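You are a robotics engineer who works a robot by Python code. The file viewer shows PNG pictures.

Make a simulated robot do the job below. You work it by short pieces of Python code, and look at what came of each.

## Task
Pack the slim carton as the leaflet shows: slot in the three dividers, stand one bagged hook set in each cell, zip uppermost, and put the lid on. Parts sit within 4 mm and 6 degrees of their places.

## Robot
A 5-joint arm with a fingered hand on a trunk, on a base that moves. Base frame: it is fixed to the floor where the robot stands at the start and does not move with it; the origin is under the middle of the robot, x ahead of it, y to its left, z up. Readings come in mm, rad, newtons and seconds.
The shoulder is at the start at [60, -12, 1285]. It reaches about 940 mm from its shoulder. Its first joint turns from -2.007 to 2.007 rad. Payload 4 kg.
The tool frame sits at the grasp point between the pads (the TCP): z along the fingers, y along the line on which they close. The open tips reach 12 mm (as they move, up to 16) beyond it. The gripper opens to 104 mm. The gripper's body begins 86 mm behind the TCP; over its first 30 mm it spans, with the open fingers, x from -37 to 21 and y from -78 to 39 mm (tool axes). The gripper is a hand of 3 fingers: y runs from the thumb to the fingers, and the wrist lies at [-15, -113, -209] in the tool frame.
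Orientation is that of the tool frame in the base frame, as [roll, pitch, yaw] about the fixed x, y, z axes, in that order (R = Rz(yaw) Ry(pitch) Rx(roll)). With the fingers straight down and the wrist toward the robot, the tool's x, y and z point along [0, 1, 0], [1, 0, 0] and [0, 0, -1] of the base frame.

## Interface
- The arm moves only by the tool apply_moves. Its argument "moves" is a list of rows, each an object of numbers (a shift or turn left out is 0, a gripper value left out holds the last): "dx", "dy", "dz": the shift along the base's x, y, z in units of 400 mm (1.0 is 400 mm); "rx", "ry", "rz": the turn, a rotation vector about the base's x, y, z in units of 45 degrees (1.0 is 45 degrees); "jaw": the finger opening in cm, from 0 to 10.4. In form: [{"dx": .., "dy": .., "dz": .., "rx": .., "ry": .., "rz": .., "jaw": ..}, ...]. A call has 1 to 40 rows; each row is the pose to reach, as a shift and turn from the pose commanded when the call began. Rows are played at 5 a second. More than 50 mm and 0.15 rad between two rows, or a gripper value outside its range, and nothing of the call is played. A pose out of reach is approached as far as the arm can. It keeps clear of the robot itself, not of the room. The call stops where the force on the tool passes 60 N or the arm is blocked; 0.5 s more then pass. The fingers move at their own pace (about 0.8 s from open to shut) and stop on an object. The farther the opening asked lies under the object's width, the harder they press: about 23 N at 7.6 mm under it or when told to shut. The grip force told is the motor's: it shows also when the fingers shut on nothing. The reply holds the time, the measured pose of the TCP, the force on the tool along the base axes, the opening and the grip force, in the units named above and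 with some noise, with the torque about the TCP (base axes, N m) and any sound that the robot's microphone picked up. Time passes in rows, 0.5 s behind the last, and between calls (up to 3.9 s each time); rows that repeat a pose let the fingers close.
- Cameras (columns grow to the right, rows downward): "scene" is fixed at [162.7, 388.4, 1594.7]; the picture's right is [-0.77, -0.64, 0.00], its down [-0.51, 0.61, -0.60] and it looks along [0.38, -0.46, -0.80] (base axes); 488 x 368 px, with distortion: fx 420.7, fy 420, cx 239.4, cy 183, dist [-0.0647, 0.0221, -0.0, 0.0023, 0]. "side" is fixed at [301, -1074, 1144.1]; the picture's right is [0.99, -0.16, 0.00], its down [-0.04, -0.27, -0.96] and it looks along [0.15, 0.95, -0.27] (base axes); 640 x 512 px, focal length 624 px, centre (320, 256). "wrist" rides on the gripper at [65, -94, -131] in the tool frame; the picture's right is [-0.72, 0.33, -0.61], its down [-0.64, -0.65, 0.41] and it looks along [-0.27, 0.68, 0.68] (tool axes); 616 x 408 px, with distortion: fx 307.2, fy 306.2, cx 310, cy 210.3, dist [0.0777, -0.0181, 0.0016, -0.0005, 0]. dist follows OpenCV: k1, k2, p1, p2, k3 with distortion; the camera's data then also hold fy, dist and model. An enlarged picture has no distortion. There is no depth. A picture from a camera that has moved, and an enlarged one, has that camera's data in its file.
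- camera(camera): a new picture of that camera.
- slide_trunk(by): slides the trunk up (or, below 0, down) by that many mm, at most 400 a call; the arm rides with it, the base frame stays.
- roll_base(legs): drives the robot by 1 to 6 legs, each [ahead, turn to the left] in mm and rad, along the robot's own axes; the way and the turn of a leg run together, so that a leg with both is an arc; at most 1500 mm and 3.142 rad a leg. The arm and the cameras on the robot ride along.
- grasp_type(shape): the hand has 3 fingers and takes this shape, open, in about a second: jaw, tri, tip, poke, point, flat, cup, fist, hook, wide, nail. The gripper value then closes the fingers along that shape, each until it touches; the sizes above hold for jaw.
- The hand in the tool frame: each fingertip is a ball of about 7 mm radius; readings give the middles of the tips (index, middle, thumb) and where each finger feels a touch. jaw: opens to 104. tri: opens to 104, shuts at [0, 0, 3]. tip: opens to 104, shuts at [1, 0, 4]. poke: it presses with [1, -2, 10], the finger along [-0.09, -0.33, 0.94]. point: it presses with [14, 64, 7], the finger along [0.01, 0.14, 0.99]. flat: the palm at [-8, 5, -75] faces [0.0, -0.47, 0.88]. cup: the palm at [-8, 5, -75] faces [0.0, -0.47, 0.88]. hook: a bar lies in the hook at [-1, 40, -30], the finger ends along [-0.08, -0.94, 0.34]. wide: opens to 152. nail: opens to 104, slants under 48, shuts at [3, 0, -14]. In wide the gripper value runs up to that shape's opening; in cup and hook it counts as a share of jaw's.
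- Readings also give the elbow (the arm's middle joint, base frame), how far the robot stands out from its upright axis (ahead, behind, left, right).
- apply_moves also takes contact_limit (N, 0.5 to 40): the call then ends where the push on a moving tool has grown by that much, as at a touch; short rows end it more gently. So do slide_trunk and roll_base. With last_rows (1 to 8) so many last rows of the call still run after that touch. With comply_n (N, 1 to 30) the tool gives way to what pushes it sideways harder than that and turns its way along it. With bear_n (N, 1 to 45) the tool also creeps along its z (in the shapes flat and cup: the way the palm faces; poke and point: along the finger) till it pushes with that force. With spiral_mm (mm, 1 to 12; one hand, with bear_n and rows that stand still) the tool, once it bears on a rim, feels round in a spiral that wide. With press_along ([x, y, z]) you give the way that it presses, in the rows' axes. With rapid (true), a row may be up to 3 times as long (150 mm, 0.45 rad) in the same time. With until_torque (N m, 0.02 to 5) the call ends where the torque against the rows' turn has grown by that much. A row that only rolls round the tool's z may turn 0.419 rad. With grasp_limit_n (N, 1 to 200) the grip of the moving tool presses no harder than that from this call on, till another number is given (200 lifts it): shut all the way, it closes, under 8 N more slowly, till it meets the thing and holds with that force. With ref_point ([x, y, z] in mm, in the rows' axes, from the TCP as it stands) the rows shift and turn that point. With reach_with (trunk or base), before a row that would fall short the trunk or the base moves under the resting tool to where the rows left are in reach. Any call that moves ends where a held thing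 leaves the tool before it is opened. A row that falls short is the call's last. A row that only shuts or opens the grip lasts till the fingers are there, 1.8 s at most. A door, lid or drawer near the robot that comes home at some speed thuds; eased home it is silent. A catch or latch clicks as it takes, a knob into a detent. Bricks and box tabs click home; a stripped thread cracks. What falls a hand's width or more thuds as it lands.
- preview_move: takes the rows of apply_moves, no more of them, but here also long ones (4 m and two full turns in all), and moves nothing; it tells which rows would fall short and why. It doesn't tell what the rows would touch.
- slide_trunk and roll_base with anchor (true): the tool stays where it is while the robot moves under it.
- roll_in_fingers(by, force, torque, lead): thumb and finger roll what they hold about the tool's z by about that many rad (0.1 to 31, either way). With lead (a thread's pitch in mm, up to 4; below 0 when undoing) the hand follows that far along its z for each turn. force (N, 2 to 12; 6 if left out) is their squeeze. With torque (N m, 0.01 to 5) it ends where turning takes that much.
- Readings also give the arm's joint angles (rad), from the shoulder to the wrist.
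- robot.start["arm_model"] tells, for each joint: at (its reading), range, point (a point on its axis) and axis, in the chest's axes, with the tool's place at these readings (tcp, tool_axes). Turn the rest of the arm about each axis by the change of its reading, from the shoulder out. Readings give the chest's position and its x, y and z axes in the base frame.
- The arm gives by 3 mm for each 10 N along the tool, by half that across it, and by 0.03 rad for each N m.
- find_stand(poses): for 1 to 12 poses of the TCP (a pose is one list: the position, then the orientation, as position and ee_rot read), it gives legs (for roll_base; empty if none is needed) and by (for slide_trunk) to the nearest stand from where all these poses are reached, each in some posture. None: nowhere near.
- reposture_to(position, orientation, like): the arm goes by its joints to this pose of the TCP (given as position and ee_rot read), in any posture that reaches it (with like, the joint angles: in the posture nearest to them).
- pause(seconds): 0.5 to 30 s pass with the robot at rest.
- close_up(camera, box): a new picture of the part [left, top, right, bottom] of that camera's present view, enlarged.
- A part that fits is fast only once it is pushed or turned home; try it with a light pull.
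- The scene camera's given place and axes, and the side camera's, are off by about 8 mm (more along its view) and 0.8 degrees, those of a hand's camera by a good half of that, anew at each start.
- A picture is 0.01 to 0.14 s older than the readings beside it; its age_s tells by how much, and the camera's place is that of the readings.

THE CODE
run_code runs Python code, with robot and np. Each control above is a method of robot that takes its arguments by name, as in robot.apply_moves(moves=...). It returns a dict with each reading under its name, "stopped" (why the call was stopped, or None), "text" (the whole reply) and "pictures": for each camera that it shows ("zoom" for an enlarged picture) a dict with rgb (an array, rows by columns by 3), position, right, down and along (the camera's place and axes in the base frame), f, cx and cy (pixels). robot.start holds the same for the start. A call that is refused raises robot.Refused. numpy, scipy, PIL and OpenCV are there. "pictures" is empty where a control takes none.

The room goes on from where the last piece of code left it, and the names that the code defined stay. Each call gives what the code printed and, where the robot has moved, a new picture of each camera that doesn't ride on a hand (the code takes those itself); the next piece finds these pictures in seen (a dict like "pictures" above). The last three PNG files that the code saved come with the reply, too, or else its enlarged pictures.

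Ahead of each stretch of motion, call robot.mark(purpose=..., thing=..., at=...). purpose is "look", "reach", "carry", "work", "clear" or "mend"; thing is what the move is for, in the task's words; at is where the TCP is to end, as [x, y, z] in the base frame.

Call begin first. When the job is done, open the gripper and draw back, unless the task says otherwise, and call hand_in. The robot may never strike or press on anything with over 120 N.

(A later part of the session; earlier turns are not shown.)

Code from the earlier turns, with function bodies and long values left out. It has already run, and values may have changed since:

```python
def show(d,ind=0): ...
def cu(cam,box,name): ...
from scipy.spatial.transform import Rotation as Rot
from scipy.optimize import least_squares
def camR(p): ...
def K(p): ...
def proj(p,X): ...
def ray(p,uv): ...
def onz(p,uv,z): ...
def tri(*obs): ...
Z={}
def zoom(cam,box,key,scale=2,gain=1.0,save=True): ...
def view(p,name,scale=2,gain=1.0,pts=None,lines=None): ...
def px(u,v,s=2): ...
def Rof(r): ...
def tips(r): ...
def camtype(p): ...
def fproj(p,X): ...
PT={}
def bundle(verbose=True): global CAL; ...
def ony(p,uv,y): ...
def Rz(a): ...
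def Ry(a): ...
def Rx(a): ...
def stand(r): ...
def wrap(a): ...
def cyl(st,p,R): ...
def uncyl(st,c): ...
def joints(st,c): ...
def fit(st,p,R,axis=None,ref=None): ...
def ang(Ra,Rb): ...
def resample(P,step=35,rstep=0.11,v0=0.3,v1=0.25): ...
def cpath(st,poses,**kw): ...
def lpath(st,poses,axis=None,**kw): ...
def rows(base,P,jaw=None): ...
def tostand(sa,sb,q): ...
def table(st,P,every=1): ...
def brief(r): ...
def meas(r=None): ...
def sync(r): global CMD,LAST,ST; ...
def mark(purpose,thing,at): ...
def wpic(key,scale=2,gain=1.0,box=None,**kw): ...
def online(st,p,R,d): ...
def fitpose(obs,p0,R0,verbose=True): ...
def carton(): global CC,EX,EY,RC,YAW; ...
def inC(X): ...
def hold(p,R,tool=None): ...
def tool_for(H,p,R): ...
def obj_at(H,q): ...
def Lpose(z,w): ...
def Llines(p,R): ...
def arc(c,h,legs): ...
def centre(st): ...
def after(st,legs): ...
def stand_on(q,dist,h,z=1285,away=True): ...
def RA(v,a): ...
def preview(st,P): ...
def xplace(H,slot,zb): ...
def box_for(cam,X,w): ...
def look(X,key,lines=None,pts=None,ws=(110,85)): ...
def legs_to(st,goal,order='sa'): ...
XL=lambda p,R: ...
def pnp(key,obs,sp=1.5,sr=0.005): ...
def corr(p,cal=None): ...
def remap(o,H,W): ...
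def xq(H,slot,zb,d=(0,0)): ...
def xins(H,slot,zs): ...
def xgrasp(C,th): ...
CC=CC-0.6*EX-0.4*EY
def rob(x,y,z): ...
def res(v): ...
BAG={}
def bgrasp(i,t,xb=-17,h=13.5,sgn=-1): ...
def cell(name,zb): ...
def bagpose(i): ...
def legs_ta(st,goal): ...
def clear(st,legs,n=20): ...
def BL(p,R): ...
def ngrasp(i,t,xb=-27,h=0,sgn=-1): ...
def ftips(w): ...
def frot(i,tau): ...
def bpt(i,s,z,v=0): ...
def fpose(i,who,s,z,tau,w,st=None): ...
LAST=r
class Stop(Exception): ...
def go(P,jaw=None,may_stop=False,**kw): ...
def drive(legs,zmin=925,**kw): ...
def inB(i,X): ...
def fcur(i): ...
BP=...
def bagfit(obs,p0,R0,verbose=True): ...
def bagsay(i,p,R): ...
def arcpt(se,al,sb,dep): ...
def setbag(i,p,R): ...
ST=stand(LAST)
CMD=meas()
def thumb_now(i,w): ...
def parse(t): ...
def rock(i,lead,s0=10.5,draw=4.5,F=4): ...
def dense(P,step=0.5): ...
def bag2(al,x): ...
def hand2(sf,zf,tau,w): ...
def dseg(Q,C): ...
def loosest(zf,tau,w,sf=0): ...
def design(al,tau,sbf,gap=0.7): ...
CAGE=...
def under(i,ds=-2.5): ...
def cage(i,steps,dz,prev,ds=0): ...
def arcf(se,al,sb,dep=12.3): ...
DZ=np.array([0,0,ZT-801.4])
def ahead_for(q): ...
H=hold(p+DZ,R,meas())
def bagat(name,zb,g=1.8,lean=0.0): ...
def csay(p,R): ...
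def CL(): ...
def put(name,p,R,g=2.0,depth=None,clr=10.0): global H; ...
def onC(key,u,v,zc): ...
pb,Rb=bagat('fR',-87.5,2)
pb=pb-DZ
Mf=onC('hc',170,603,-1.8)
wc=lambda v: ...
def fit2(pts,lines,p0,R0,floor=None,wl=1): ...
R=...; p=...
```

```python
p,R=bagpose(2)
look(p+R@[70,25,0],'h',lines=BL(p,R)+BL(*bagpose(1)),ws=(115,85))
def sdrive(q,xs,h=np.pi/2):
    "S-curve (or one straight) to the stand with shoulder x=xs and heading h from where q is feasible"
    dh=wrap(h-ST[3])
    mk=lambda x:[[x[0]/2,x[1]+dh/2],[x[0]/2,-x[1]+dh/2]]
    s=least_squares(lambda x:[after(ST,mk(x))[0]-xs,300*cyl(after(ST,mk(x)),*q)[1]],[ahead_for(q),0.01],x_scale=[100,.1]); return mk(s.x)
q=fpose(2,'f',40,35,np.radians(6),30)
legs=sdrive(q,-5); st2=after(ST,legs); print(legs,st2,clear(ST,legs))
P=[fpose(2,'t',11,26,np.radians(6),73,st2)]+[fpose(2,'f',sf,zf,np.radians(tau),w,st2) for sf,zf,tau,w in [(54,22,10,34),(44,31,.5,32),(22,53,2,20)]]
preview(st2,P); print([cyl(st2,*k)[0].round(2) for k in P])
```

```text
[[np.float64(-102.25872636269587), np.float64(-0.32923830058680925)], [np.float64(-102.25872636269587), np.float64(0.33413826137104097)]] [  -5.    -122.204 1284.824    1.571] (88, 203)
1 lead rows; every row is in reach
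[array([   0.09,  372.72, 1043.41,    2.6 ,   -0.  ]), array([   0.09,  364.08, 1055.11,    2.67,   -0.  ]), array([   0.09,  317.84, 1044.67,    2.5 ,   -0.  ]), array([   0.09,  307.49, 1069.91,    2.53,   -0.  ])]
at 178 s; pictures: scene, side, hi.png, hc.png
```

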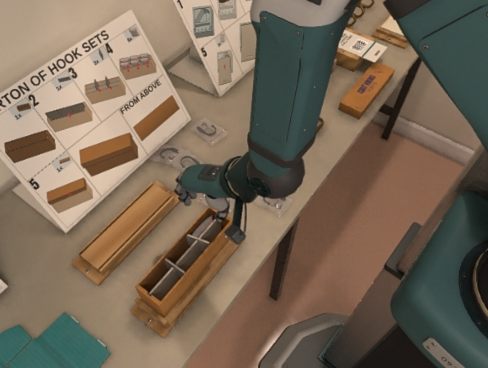

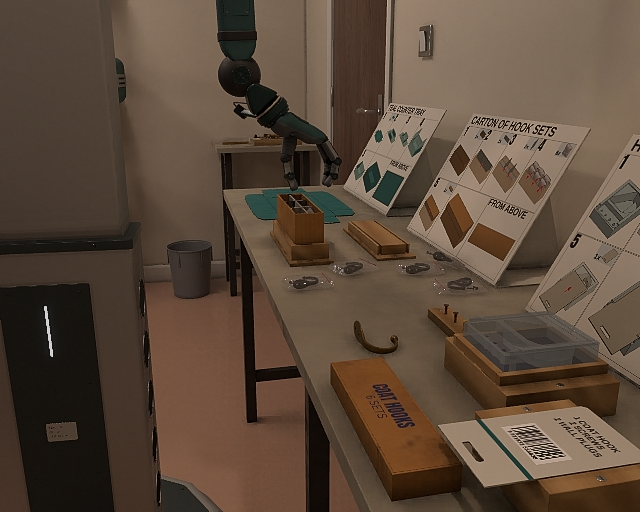

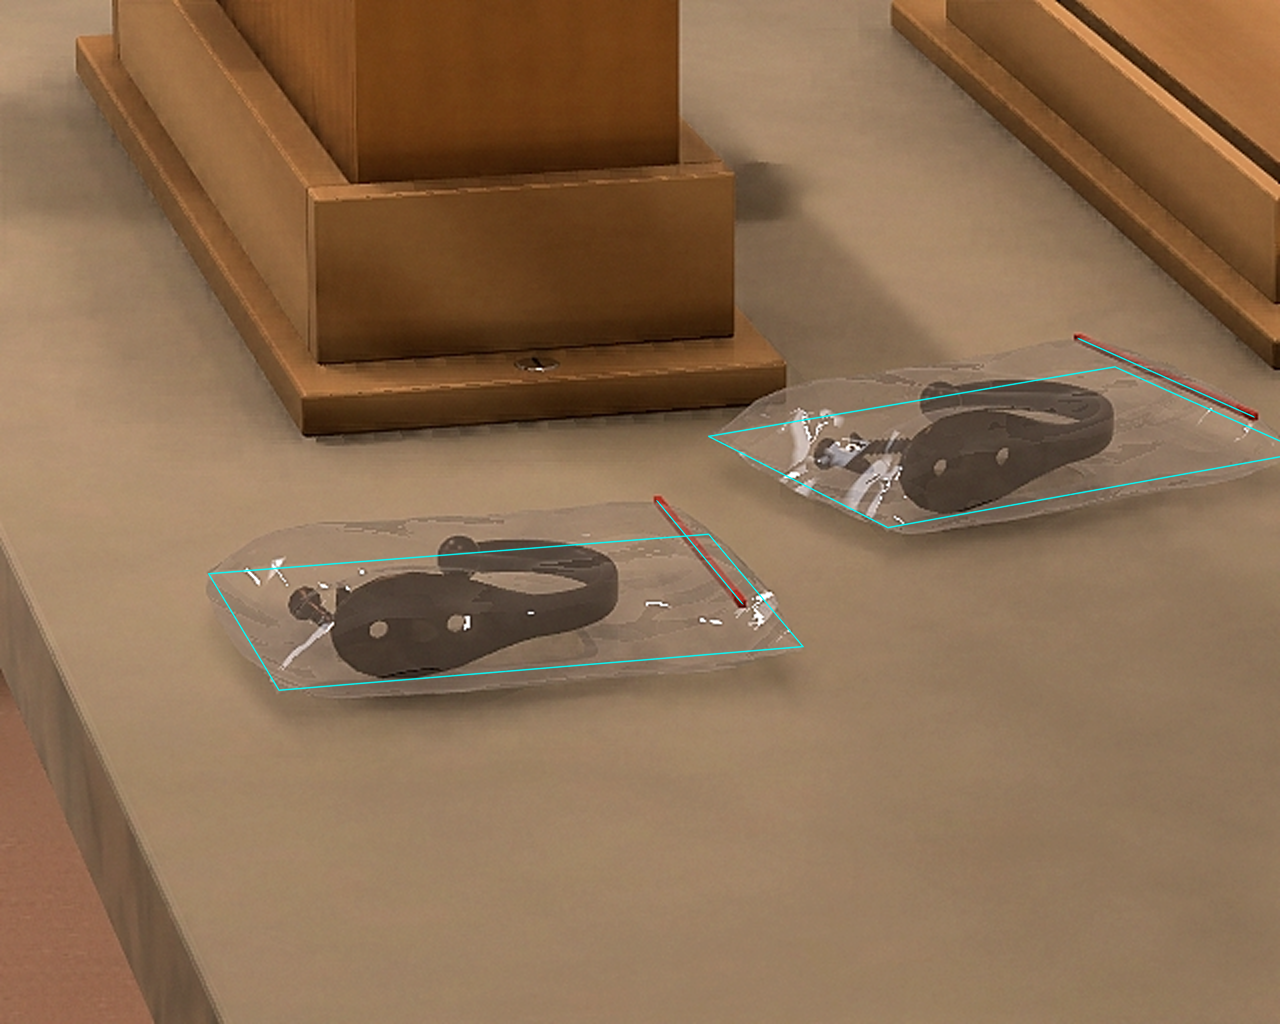

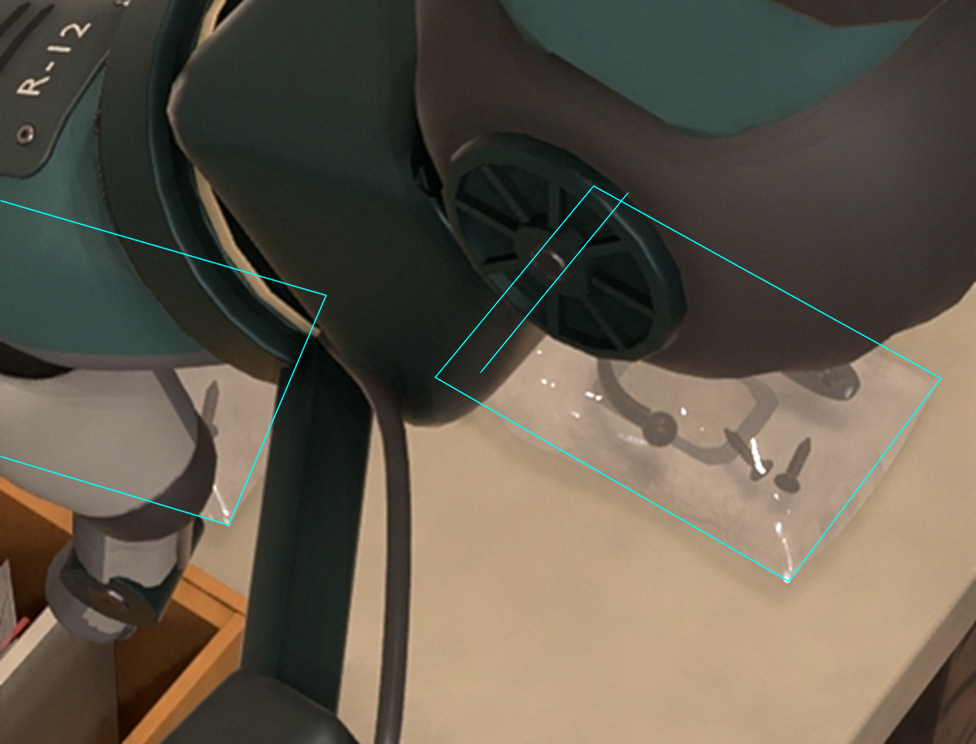

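```python
d=ahead_for(q); st2=after(ST,[[d,0]]); print(d,st2)
P=[fpose(2,'t',11,26,np.radians(6),73,st2)]+[fpose(2,'f',sf,zf,np.radians(tau),w,st2) for sf,zf,tau,w in [(54,22,10,34),(44,31,.5,32),(22,53,2,20),(12,53,0,20)]]
preview(st2,P); print([cyl(st2,*k)[0].round(2) for k in P])
qq=tool_for(H,*bagat('nR',22)); st3=after(ST,[[ahead_for(qq),0]]); print(cyl(st3,*qq))
preview(st3,[qq,tool_for(H,*bagat('nR',-42))])
```

```text
-197.664648541099 [  28.425 -119.162 1284.824    1.566]
1 lead rows; every row is in reach
[array([   0.09,  339.15, 1043.41,    2.6 ,   -0.  ]), array([   0.09,  330.52, 1055.11,    2.67,   -0.  ]), array([   0.09,  284.27, 1044.67,    2.5 ,   -0.  ]), array([   0.09,  273.93, 1069.91,    2.53,   -0.  ]), array([   0.09,  256.41, 1065.49,    2.5 ,   -0.  ])]
(array([   0.046,  284.951, 1173.28 ,    2.409,   -0.114]), np.float64(-1.7010453126909804e-17))
1 lead rows; every row is in reach
at 178 s; pictures: scene, side
```

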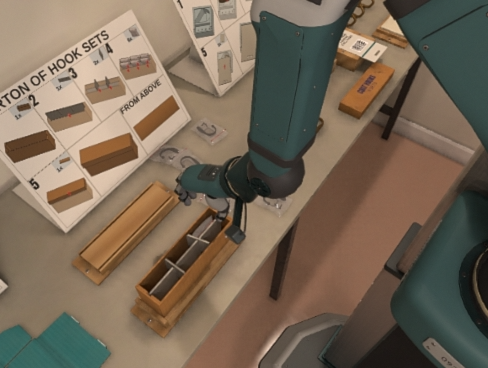

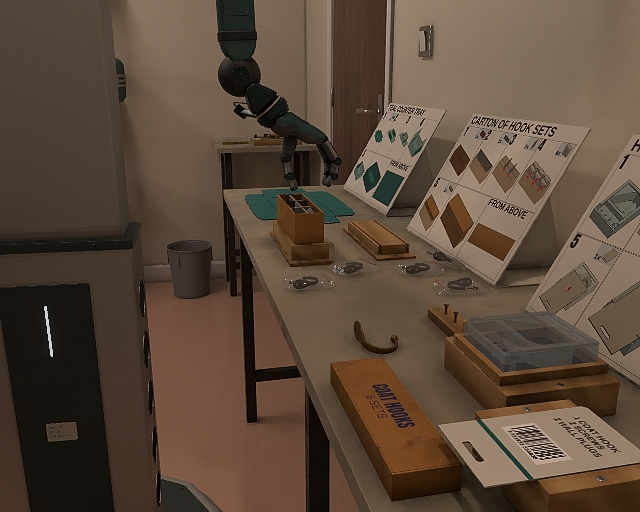

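```python
def rock(i,lead=(),s0=11.5,draw=5,F=4):
    global CMD
    tau=np.radians(6);w=73;L=BAG[i][1][:,0]
    P=cpath(ST,[CMD]+list(lead)+[fpose(i,'t',s0,50,tau,w,ST),fpose(i,'t',s0,32,tau,w,ST)],step=32)
    go(P,w,quiet=True); CMD=meas(); print('hover',thumb_now(i,w))
    r=go([fpose(i,'t',s0,z,tau,w,ST) for z in (29.5,27.5,26,24.5,23)],w,contact_limit=2.5,may_stop=True,quiet=True)
    t0=thumb_now(i,w);print('touch at',t0,r['force'],r.get('touch'),r['fingertips'][2])
    assert r['stopped'] and 23<t0[2]<30
    p0,R0=CMD
    r=go([(p0-L*d*draw,R0) for d in (.2,.45,.75,1)],w,bear_n=F,quiet=True)
    CMD=meas(); print('rocked',thumb_now(i,w),r['force'],r.get('touch'),r['fingertips'][2])
mark('reach','bagged hook set',fpose(2,'t',11.5,26,np.radians(6),73,st2)[0])
drive([[d,0]])
rock(2)
look(bpt(2,40,15),'h')
```

```text
{'stopped': None, 'time': 180.5, 'position': [468.3, -88.9, 949.2], 'ee_rot': [3.062, 0.078, 1.699], 'force': [-0.2, -0.2, -0.2], 'wrist_torque': [-0.01, 0.0, 0.01], 'opening': 49.4, 'finger_force': 0.1, 'fingertips': [[6.0, 31.9, 4.4], [-11.4, 31.9, 3.9], [1.3, -32.9, 2.8]], 'joint angles': [1.522, 0.773, 0.0, 2.34, 0.0, -0.702, -0.115], 'robot x, y, heading': [30.8, -179.2, 1.568], 'chest position': [29.2, -179.1, 1285.1]}
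   {'stops so far': 1}
stand [  29.572 -119.1   1285.076    1.565] [286.0, 286.0, 326.0, 505.0]
hover [11.469 -1.038 30.211]
touch at [12.254  0.807 26.597] [-0.4, -0.9, 1.8] [None, None, [-0.7, -43.7, 9.6]] [0.5, -43.7, 3.1]
rocked [ 7.88   1.203 26.372] [0.6, 0.2, 3.1] [None, None, [-0.2, -42.9, 7.8]] [-0.3, -44.8, 2.7]
at 186 s; pictures: scene, side, hi.png, hc.png
```

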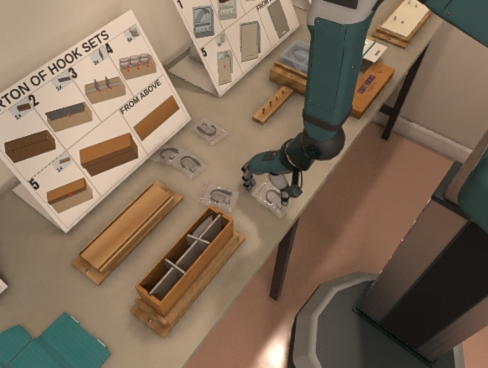

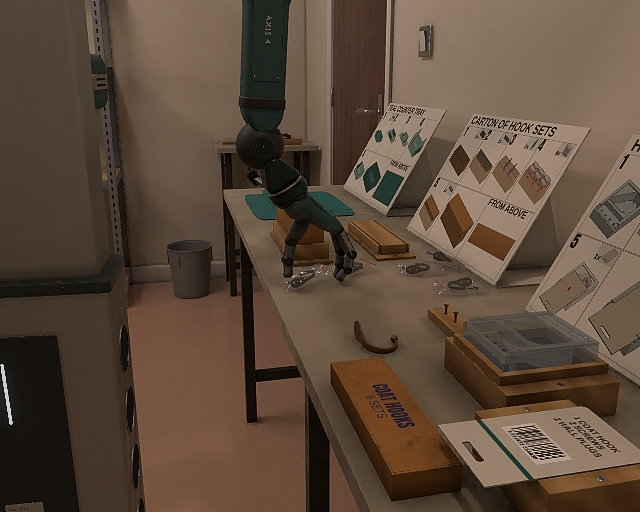

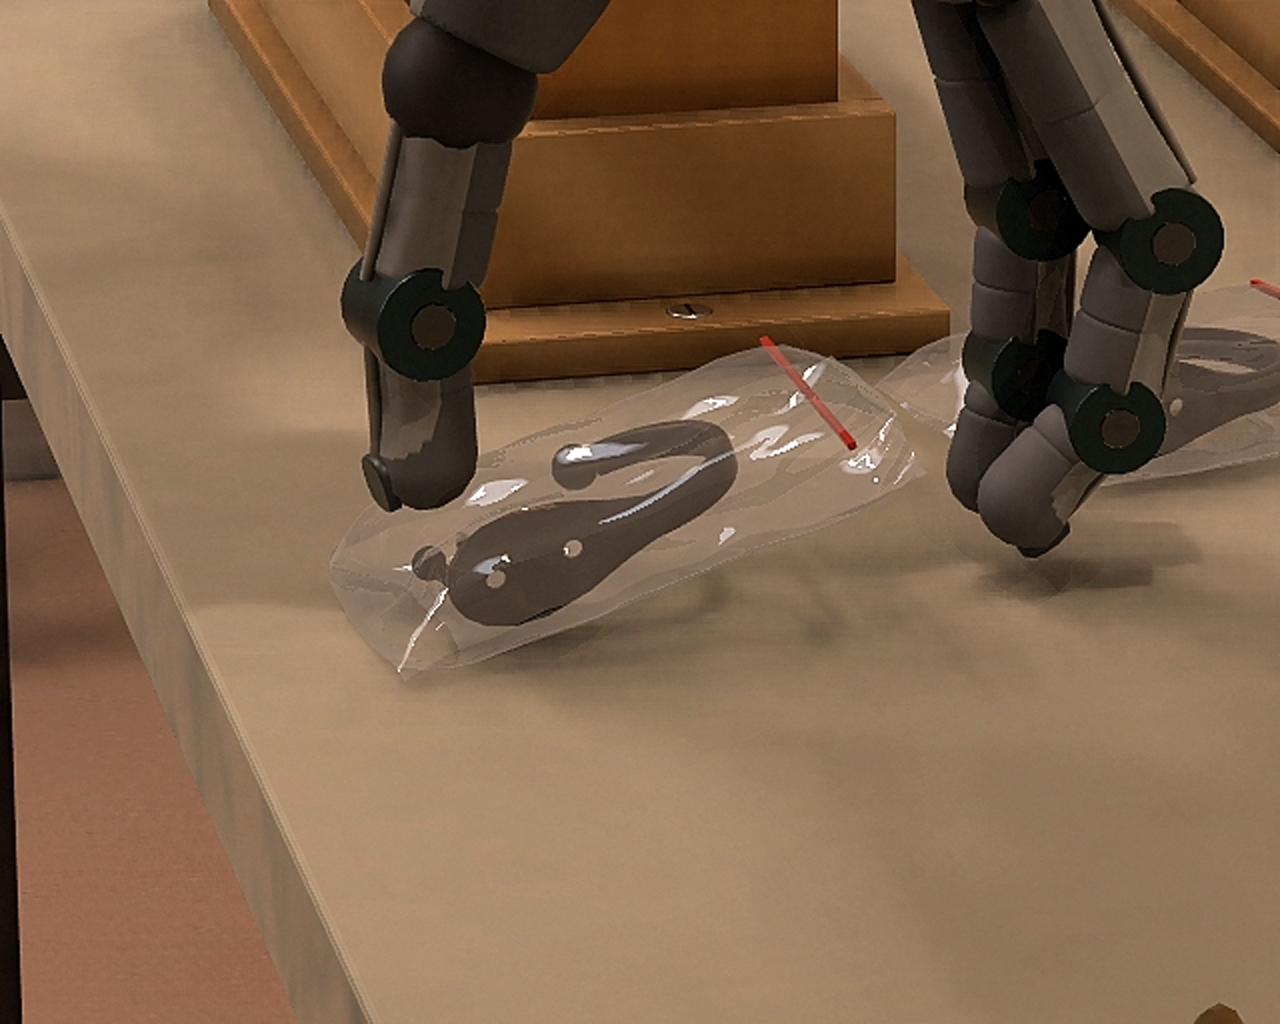

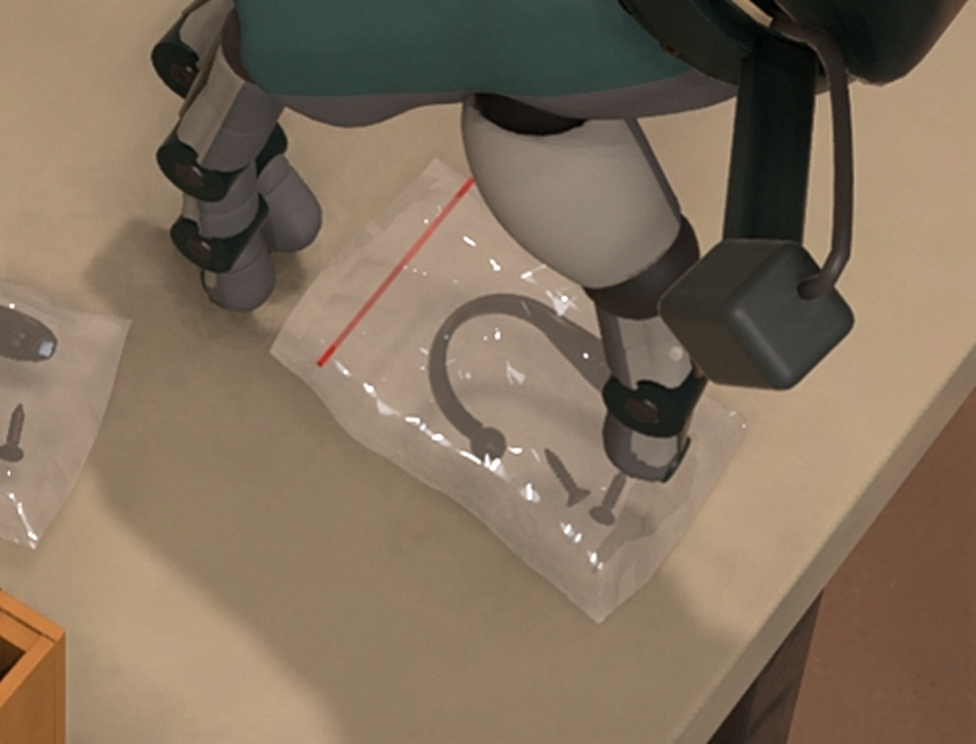

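```python
def raise1(i):
    t0=thumb_now(i,73)
    P,J,t0=under(i,ds=min(0,6.6-t0[0])); dz=t0[2]-25.6
    P2,J2=cage(i,CAGE[:5],dz,P[-1])
    mark('work','bagged hook set',P2[-1][0])
    r=go(P+P2,J+J2,grasp_limit_n=4,may_stop=True,quiet=True)
    print(r['stopped'],r['opening'],r['finger_force'],r['force'],[inB(i,t).round(1) for t in tips(r)],r.get('touch'))
    look(bpt(i,35,25),'h')
raise1(2)
```

```text
None 32.8 1.5 [0.8, 0.7, 0.8] [array([55.1,  7.9, 21.8]), array([53.8, -9.6, 22.7]), array([ 8.8,  2.3, 30.8])] [[7.1, 27.8, -19.2], None, [0.0, -16.0, 6.8]]
at 189 s; pictures: scene, side, hi.png, hc.png
```

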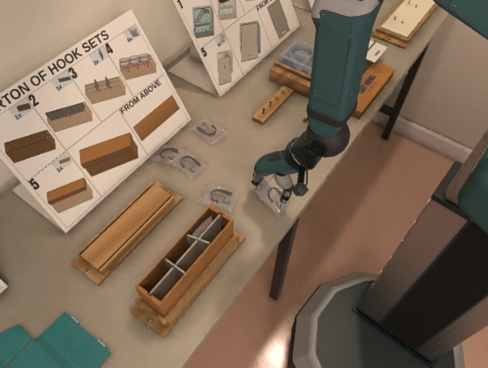

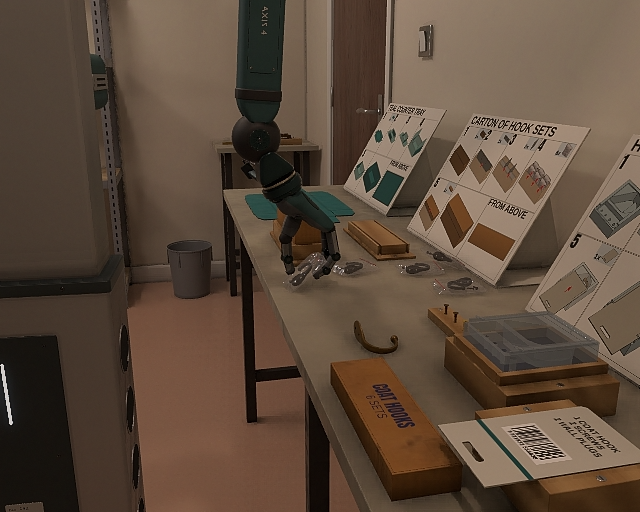

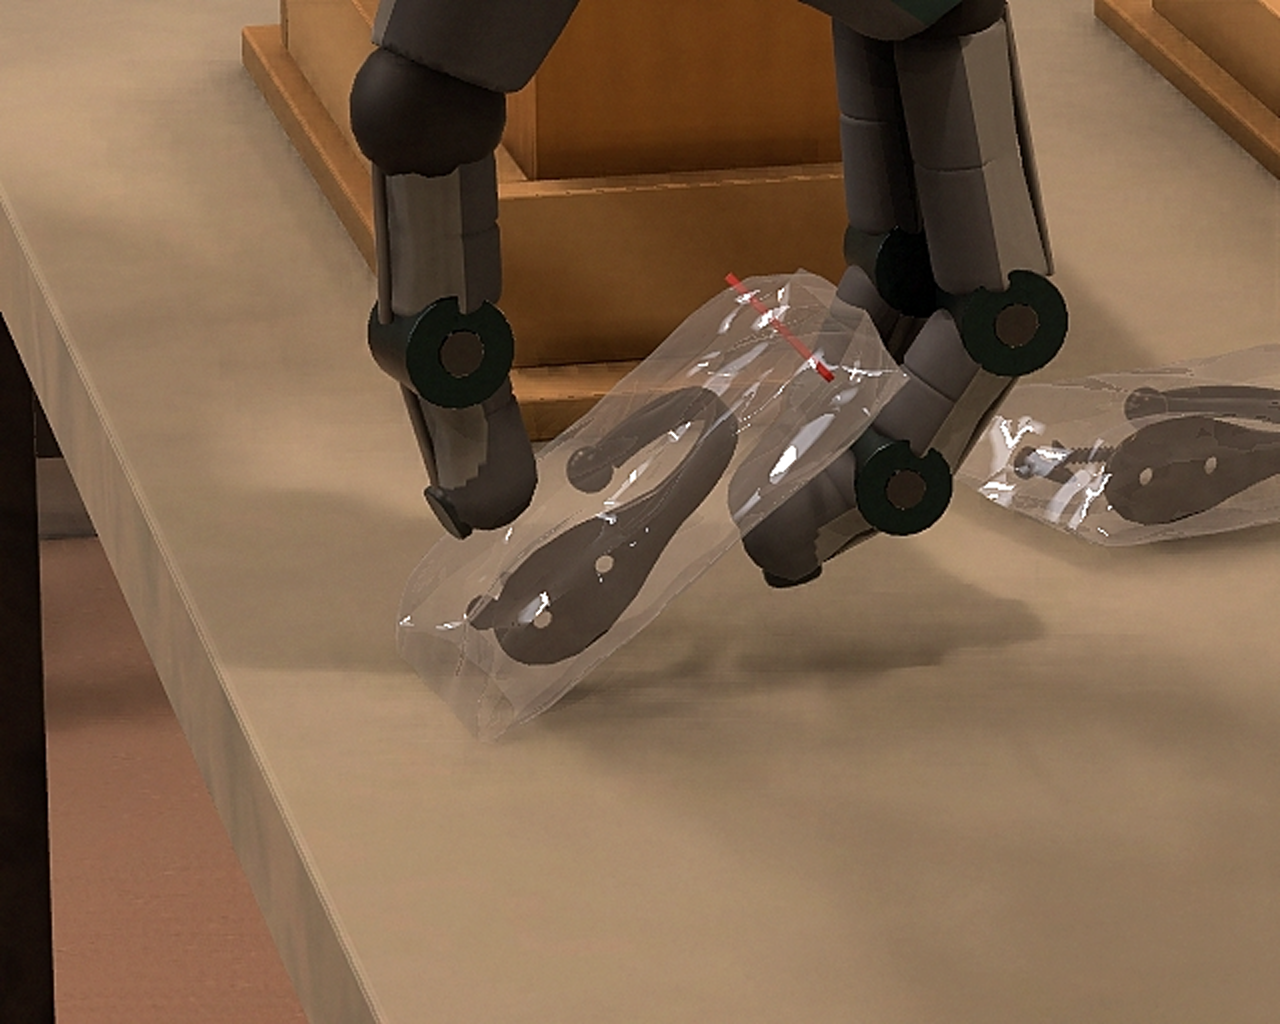

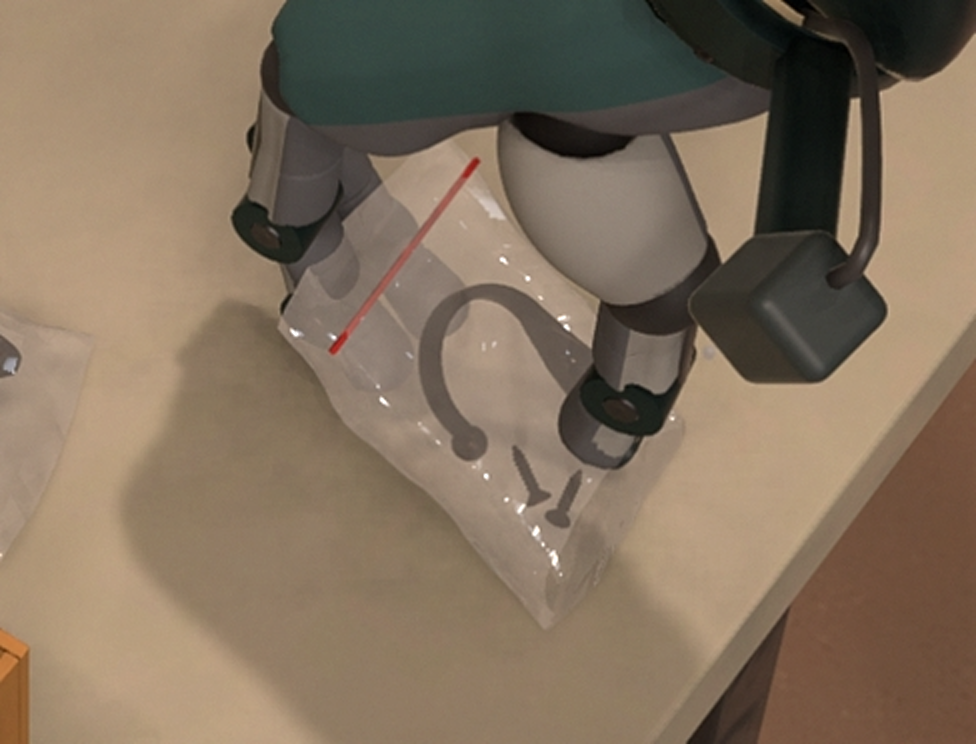

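```python
def state(i,obs,al):
    p0,R0=bagpose(i); p,R=bagfit(obs,p0,R0@Rot.from_euler('y',-al,degrees=True).as_matrix())[:2]
    bagsay(i,p,R); print('tips in bag',[((t-DZ-p)@R+[0,0,9.35]).round(1) for t in tips(LAST)]); return p,R
p,R=state(2,[('zp','hi',728,276),('zm','hi',830,378),('ball','hi',590,469),('tp','hi',396,622),('tm','hi',484,743),('em','hi',910,378),('ep','hi',800,268),
('zp','hc',333,352),('zm','hc',477,159),('ball','hc',469,443),('tp','hc',547,630),('ep','hc',278,322),('tm','hc',684,422)],35)
for sf,zf,tau,w in [(54,22.4,10,32.8),(53,25.8,8.5,30.5),(51,29.5,6.5,27.3),(48,33.5,4.5,24),(44,37.5,3,24),(38,42,2,24),(38,42,2,21)]:
    l=loosest(zf,np.radians(tau),w,sf); print((sf,zf,tau,w),l and {k:(float(v) if np.ndim(v)==0 else v) for k,v in l.items()})
```

```text
resid [0.4 0.4 0.7 0.3 0.7 0.2 0.4 0.5 0.4 0.3 0.2 0.5 0.9]
tail edge [ 3.6 -0.2  1.4] zip edge [66.6  2.2 52.3] rise 38.8 width axis [-0.042  0.999  0.005]
tips in bag [array([54.5,  6. , -9.8]), array([ 53.5, -11.4,  -7.7]), array([23.8,  2.4, 26.4])]
(54, 22.4, 10, 32.8) {'al': 37.0, 'tail': -0.5, 'sbf': 57.0, 'sbt': 25.4, 'cf': array([81.,  5.]), 'edge': array([10.4, 26.1]), 'thumb': array([ 7.4, 31.7])}
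(53, 25.8, 8.5, 30.5) {'al': 40.0, 'tail': 0.5, 'sbf': 56.8, 'sbt': 27.7, 'cf': array([81.,  5.]), 'edge': array([ 9.8, 26. ]), 'thumb': array([ 8.5, 33.6])}
(51, 29.5, 6.5, 27.3) {'al': 46.5, 'tail': 4.3, 'sbf': 53.6, 'sbt': 29.2, 'cf': array([81.,  5.]), 'edge': array([ 9.2, 29. ]), 'thumb': array([ 9.4, 35.3])}
(48, 33.5, 4.5, 24) {'al': 52.0, 'tail': 6.3, 'sbf': 52.1, 'sbt': 31.7, 'cf': array([52.,  0.]), 'edge': array([ 8.4, 30.1]), 'thumb': array([ 9.5, 37.6])}
(44, 37.5, 3, 24) {'al': 51.0, 'tail': -1.0, 'sbf': 57.4, 'sbt': 35.6, 'cf': array([56.,  1.]), 'edge': array([ 6.2, 25.3]), 'thumb': array([ 5.4, 40.6])}
(38, 42, 2, 24) {'al': 49.0, 'tail': -12.0, 'sbf': 64.5, 'sbt': 41.0, 'cf': array([64.,  2.]), 'edge': array([ 3.4, 18.9]), 'thumb': array([-0.6, 44.4])}
(38, 42, 2, 21) {'al': 62.5, 'tail': 2.5, 'sbf': 53.6, 'sbt': 39.3, 'cf': array([52.,  0.]), 'edge': array([ 2.2, 29.7]), 'thumb': array([ 2.4, 44.3])}
at 189 s; pictures: none, as the robot has not moved
```

```python
def raise2(i,se,ARC,nheld=0):
    P=[];J=[]
    for al,sb,tau,w in ARC:
        sf,zf=arcf(se,al,sb,13.2 if al<46 else 12.5); weff=w-1.2 if len(P)<nheld else w
        P.append(fpose(i,'f',sf,zf,np.radians(tau),weff,ST)); J.append(w)
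    r=go(P,J,may_stop=True,quiet=True)
    print(r['stopped'],r['opening'],r['finger_force'],r['force'],[inB(i,t).round(1) for t in tips(r)],r.get('touch'))
    look(bpt(i,15,42),'h')
print(arcf(3.6,38.8,54,14),inB(2,CMD[0]+CMD[1]@[-1.2,34/2+7,4]))
raise2(2,3.6,[(43,54.5,7.5,31),(48,54.5,5,28),(54,54,2.5,25),(60,54,1,25),(66,54,.5,28.1),(73,54,.5,24.5),(80,54,1,24.5),(86,54,1.5,24.5)],nheld=4)
```

```text
(np.float64(54.45670346540206), np.float64(22.925874304640224)) [54.09   0.    23.106]
None 25.8 0.1 [0.0, 0.7, 0.6] [array([18.9,  7.7, 52.5]), array([18.4, -9.2, 52.4]), array([-19.7,   2.5,  54. ])] None
at 191 s; pictures: scene, side, hi.png, hc.png
```

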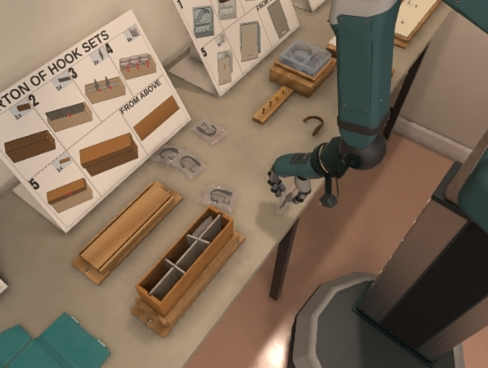

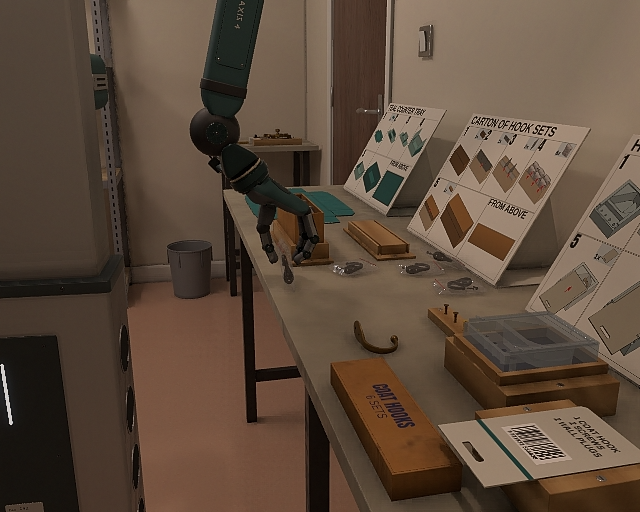

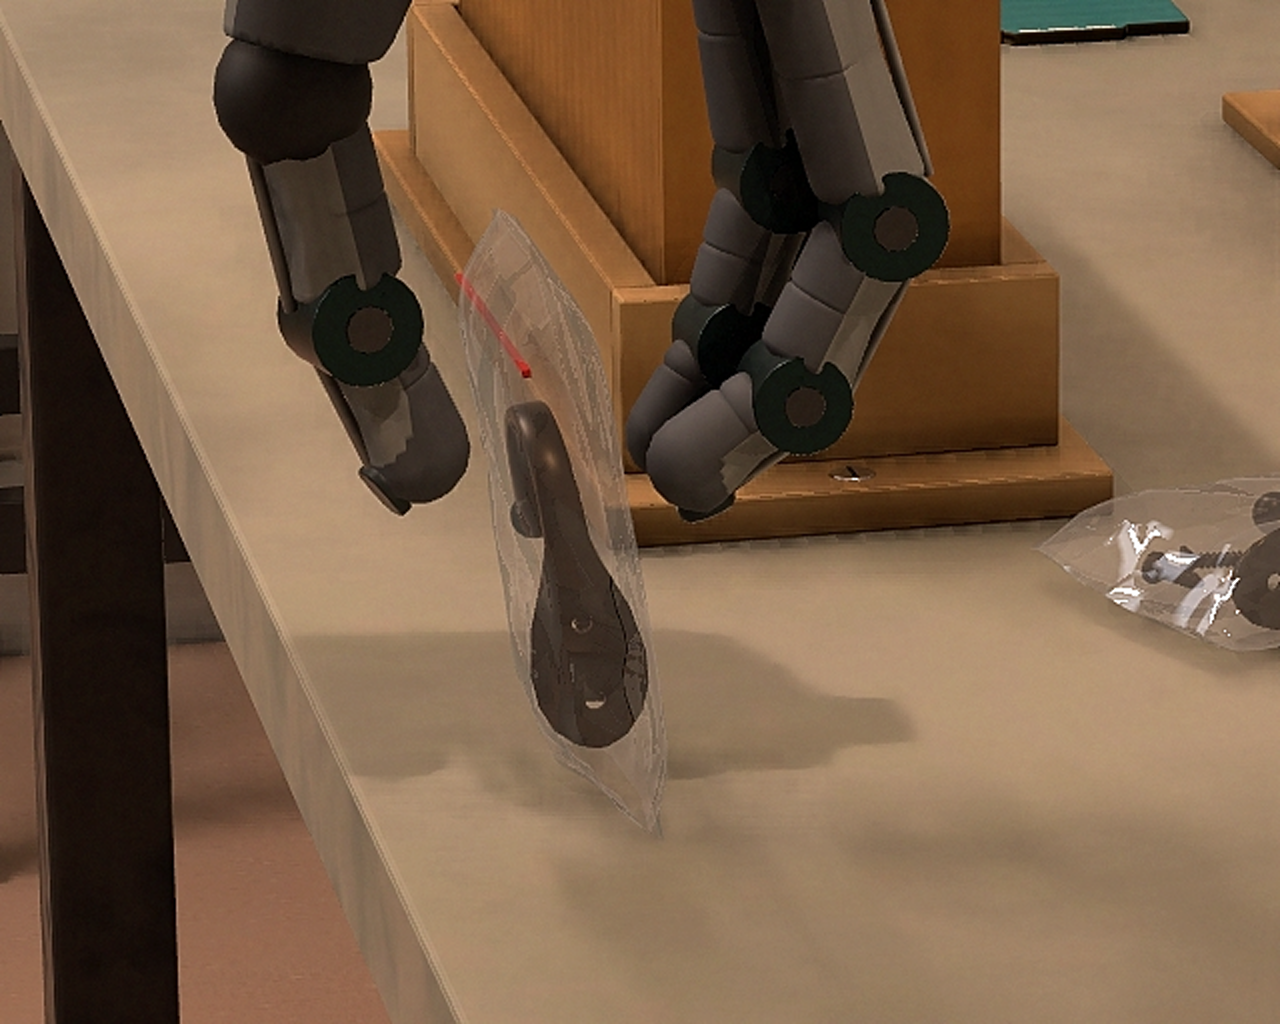

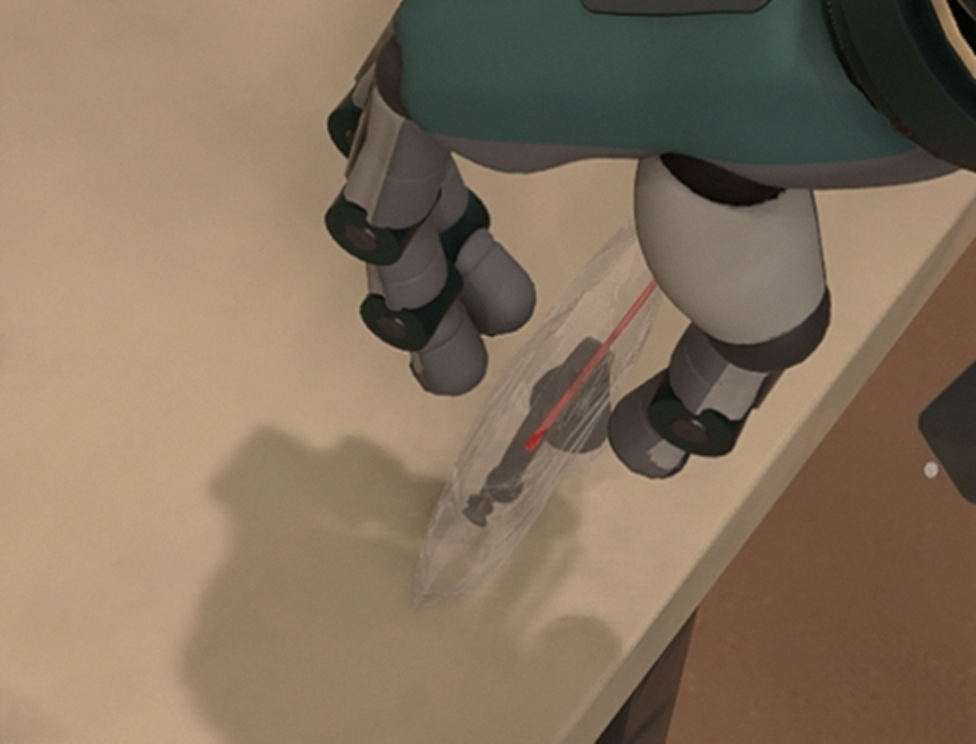

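```python
p,R=state(2,[('zp','hi',459,274),('zm','hi',527,375),('tm','hi',659,836),('ep','hi',499,208),('ball','hi',533,515),('zp','hc',530,450),('tp','hc',414,610),('ball','hc',503,483)],97)
def pinch(i,p,R,al=88,F=8):
    se=inB(i,p+R@[0,0,-4.1])[0]; a=np.radians(al); cur=inB(i,CMD[0]); m=inB(i,LAST['position'])
    want=se-4*np.sin(a)+53*np.cos(a); d=np.clip(want-m[0],-6,8); print('shift',round(d,1))
    mark('reach','bagged hook set',CMD[0]+BAG[i][1][:,0]*d)
    q=(CMD[0]+BAG[i][1][:,0]*d,CMD[1])
    r=go([q,q] if abs(d)>1 else [CMD],[LAST['opening']*0+JW,0] if abs(d)>1 else 0,grasp_limit_n=F,may_stop=True,quiet=True)
    print(r['stopped'],r['opening'],r['finger_force'],r['force'],r.get('touch'))
    look(bpt(i,10,45),'h')
JW=24.5
pinch(2,p,R)
```

```text
resid [0.7 0.8 0.2 0.5 0.1 0.8 0.7 0.6]
tail edge [11.4  0.9  2.3] zip edge [-0.4  1.9 82.4] rise 98.3 width axis [ 0.003  1.    -0.011]
tips in bag [array([50.8,  6.2, -9.7]), array([ 50.5, -10.7,  -9.2]), array([57.8,  0.8, 28.3])]
shift 8.0
None 13.8 7.7 [-0.2, 0.2, 0.4] [[6.2, 9.1, 3.6], [-11.6, 8.7, 4.1], [0.3, -10.8, 2.3]]
at 192 s; pictures: scene, side, hi.png, hc.png
```

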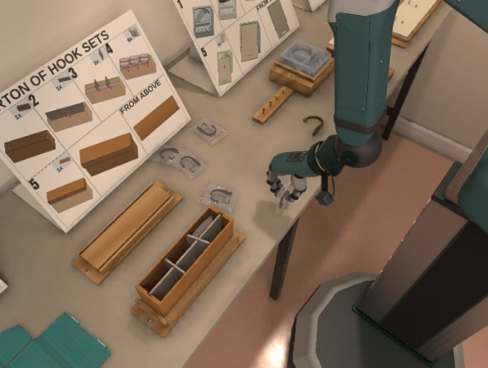

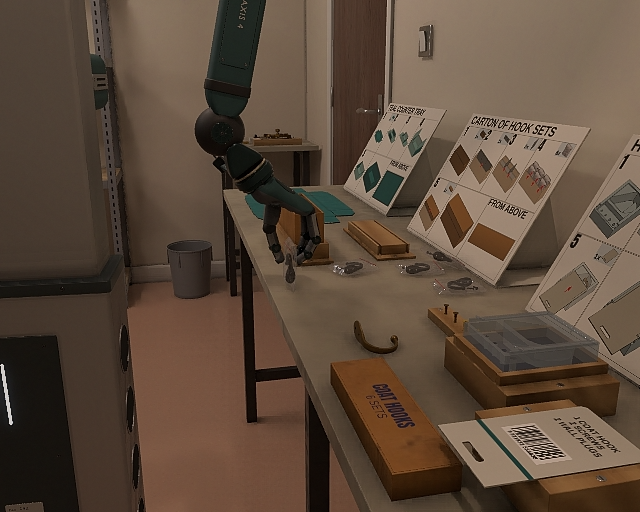

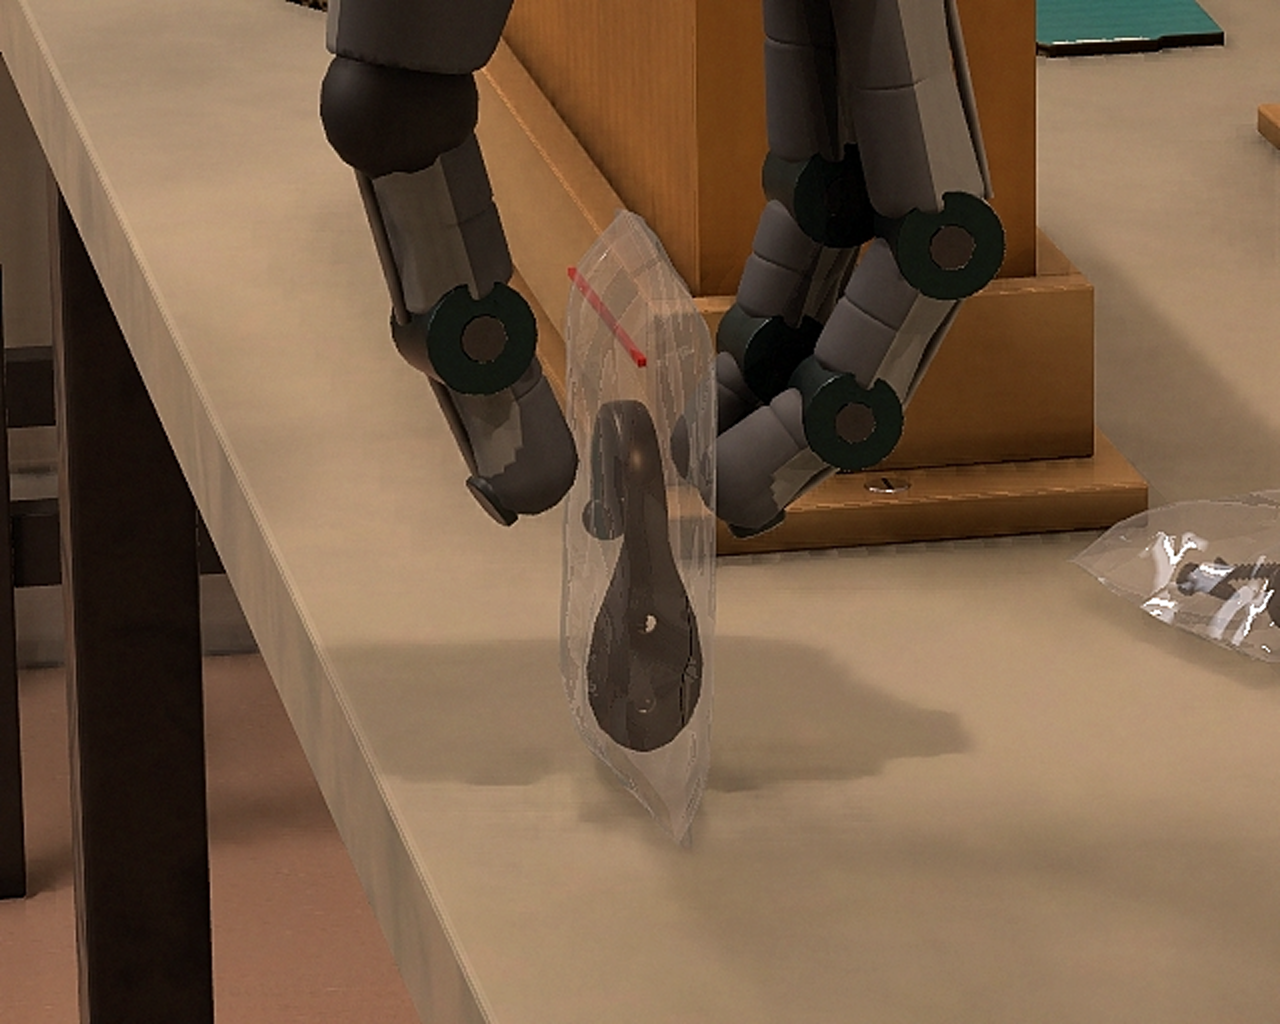

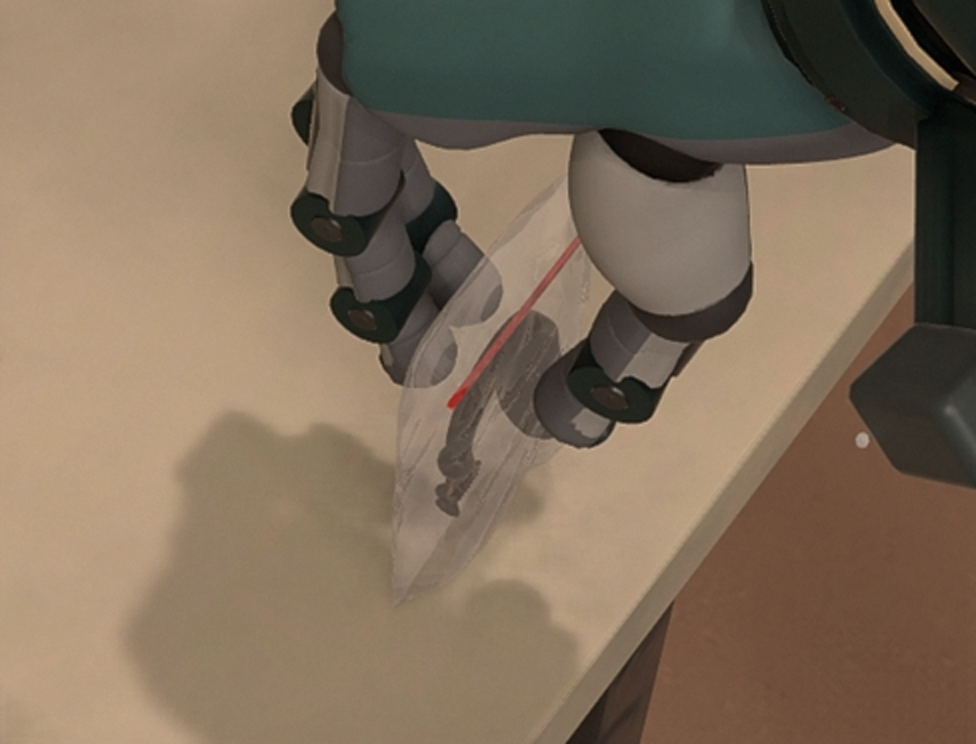

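```python
p,R=state(2,[('zp','hi',571,270),('zm','hi',642,363),('tm','hi',685,848),('ep','hi',624,208),('ball','hi',602,518),('zp','hc',451,406),('tp','hc',395,608),('ball','hc',456,462)],88)
def carry(p,R,name,via=None):
    global H
    H=hold(p+DZ,R,meas())
    q=tool_for(H,*bagat(name,20)); d=ahead_for(q); st2=after(ST,[[d,0]]); q1=tostand(st2,ST,q)
    print('drive',round(d),cyl(st2,*q)[0].round(2),clear(ST,[[d,0]]))
    P=cpath(ST,[CMD,(CMD[0]+[0,0,25],CMD[1])]+(via or [])+[q1],step=30)
    mark('carry','bagged hook set',tool_for(H,*bagat(name,-42))[0])
    go(P,0,quiet=True); drive([[d,0]])
    pb,Rb=obj_at(H,meas()); pb=pb-DZ; csay(pb,Rb)
    look(pb+[0,0,25],'h',ws=(100,100)); return pb,Rb
pb,Rb=carry(p,R,'nR')
```

```text
resid [0.5 0.4 0.2 0.7 0.2 0.5 0.3 0.3]
tail edge [10.1  1.1  2.3] zip edge [13.   2.3 83.2] rise 87.9 width axis [ 0.003  1.    -0.015]
tips in bag [array([51.5,  5.6, -4.7]), array([ 50.9, -11.9,  -4.3]), array([52.8, -0.3, 26. ])]
drive 171 [   0.1   300.38 1177.92    2.48    0.03] (62, 204)
{'stopped': None, 'time': 195.9, 'position': [444.0, 106.4, 970.3], 'ee_rot': [3.126, -0.021, 1.639], 'force': [-0.5, -0.9, -0.4], 'wrist_torque': [-0.01, -0.02, -0.01], 'opening': 13.2, 'finger_force': 8.5, 'fingertips': [[5.8, 14.2, 4.3], [-11.7, 13.8, 4.5], [-0.2, -16.5, 2.3]], 'joint angles': [1.471, 0.665, 0.0, 2.41, 0.0, -0.595, 0.033], 'robot x, y, heading': [28.2, -10.2, 1.569], 'chest position': [28.8, -9.8, 1285.5]}
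   {'touch': [[5.7, 9.3, 4.1], [-11.1, 8.8, 3.3], [0.0, -10.2, 3.1]], 'stops so far': 1}
stand [  29.082   50.2   1285.524    1.566] [286.0, 286.0, 326.0, 467.0]
tail mid in carton [-16.  -68.4  19.4] zip mid [-15.9 -68.6  91.4] rot(about up, width, thick) [-0.2  0.  -0.2]
at 196 s; pictures: scene, side, hi.png, hc.png
```

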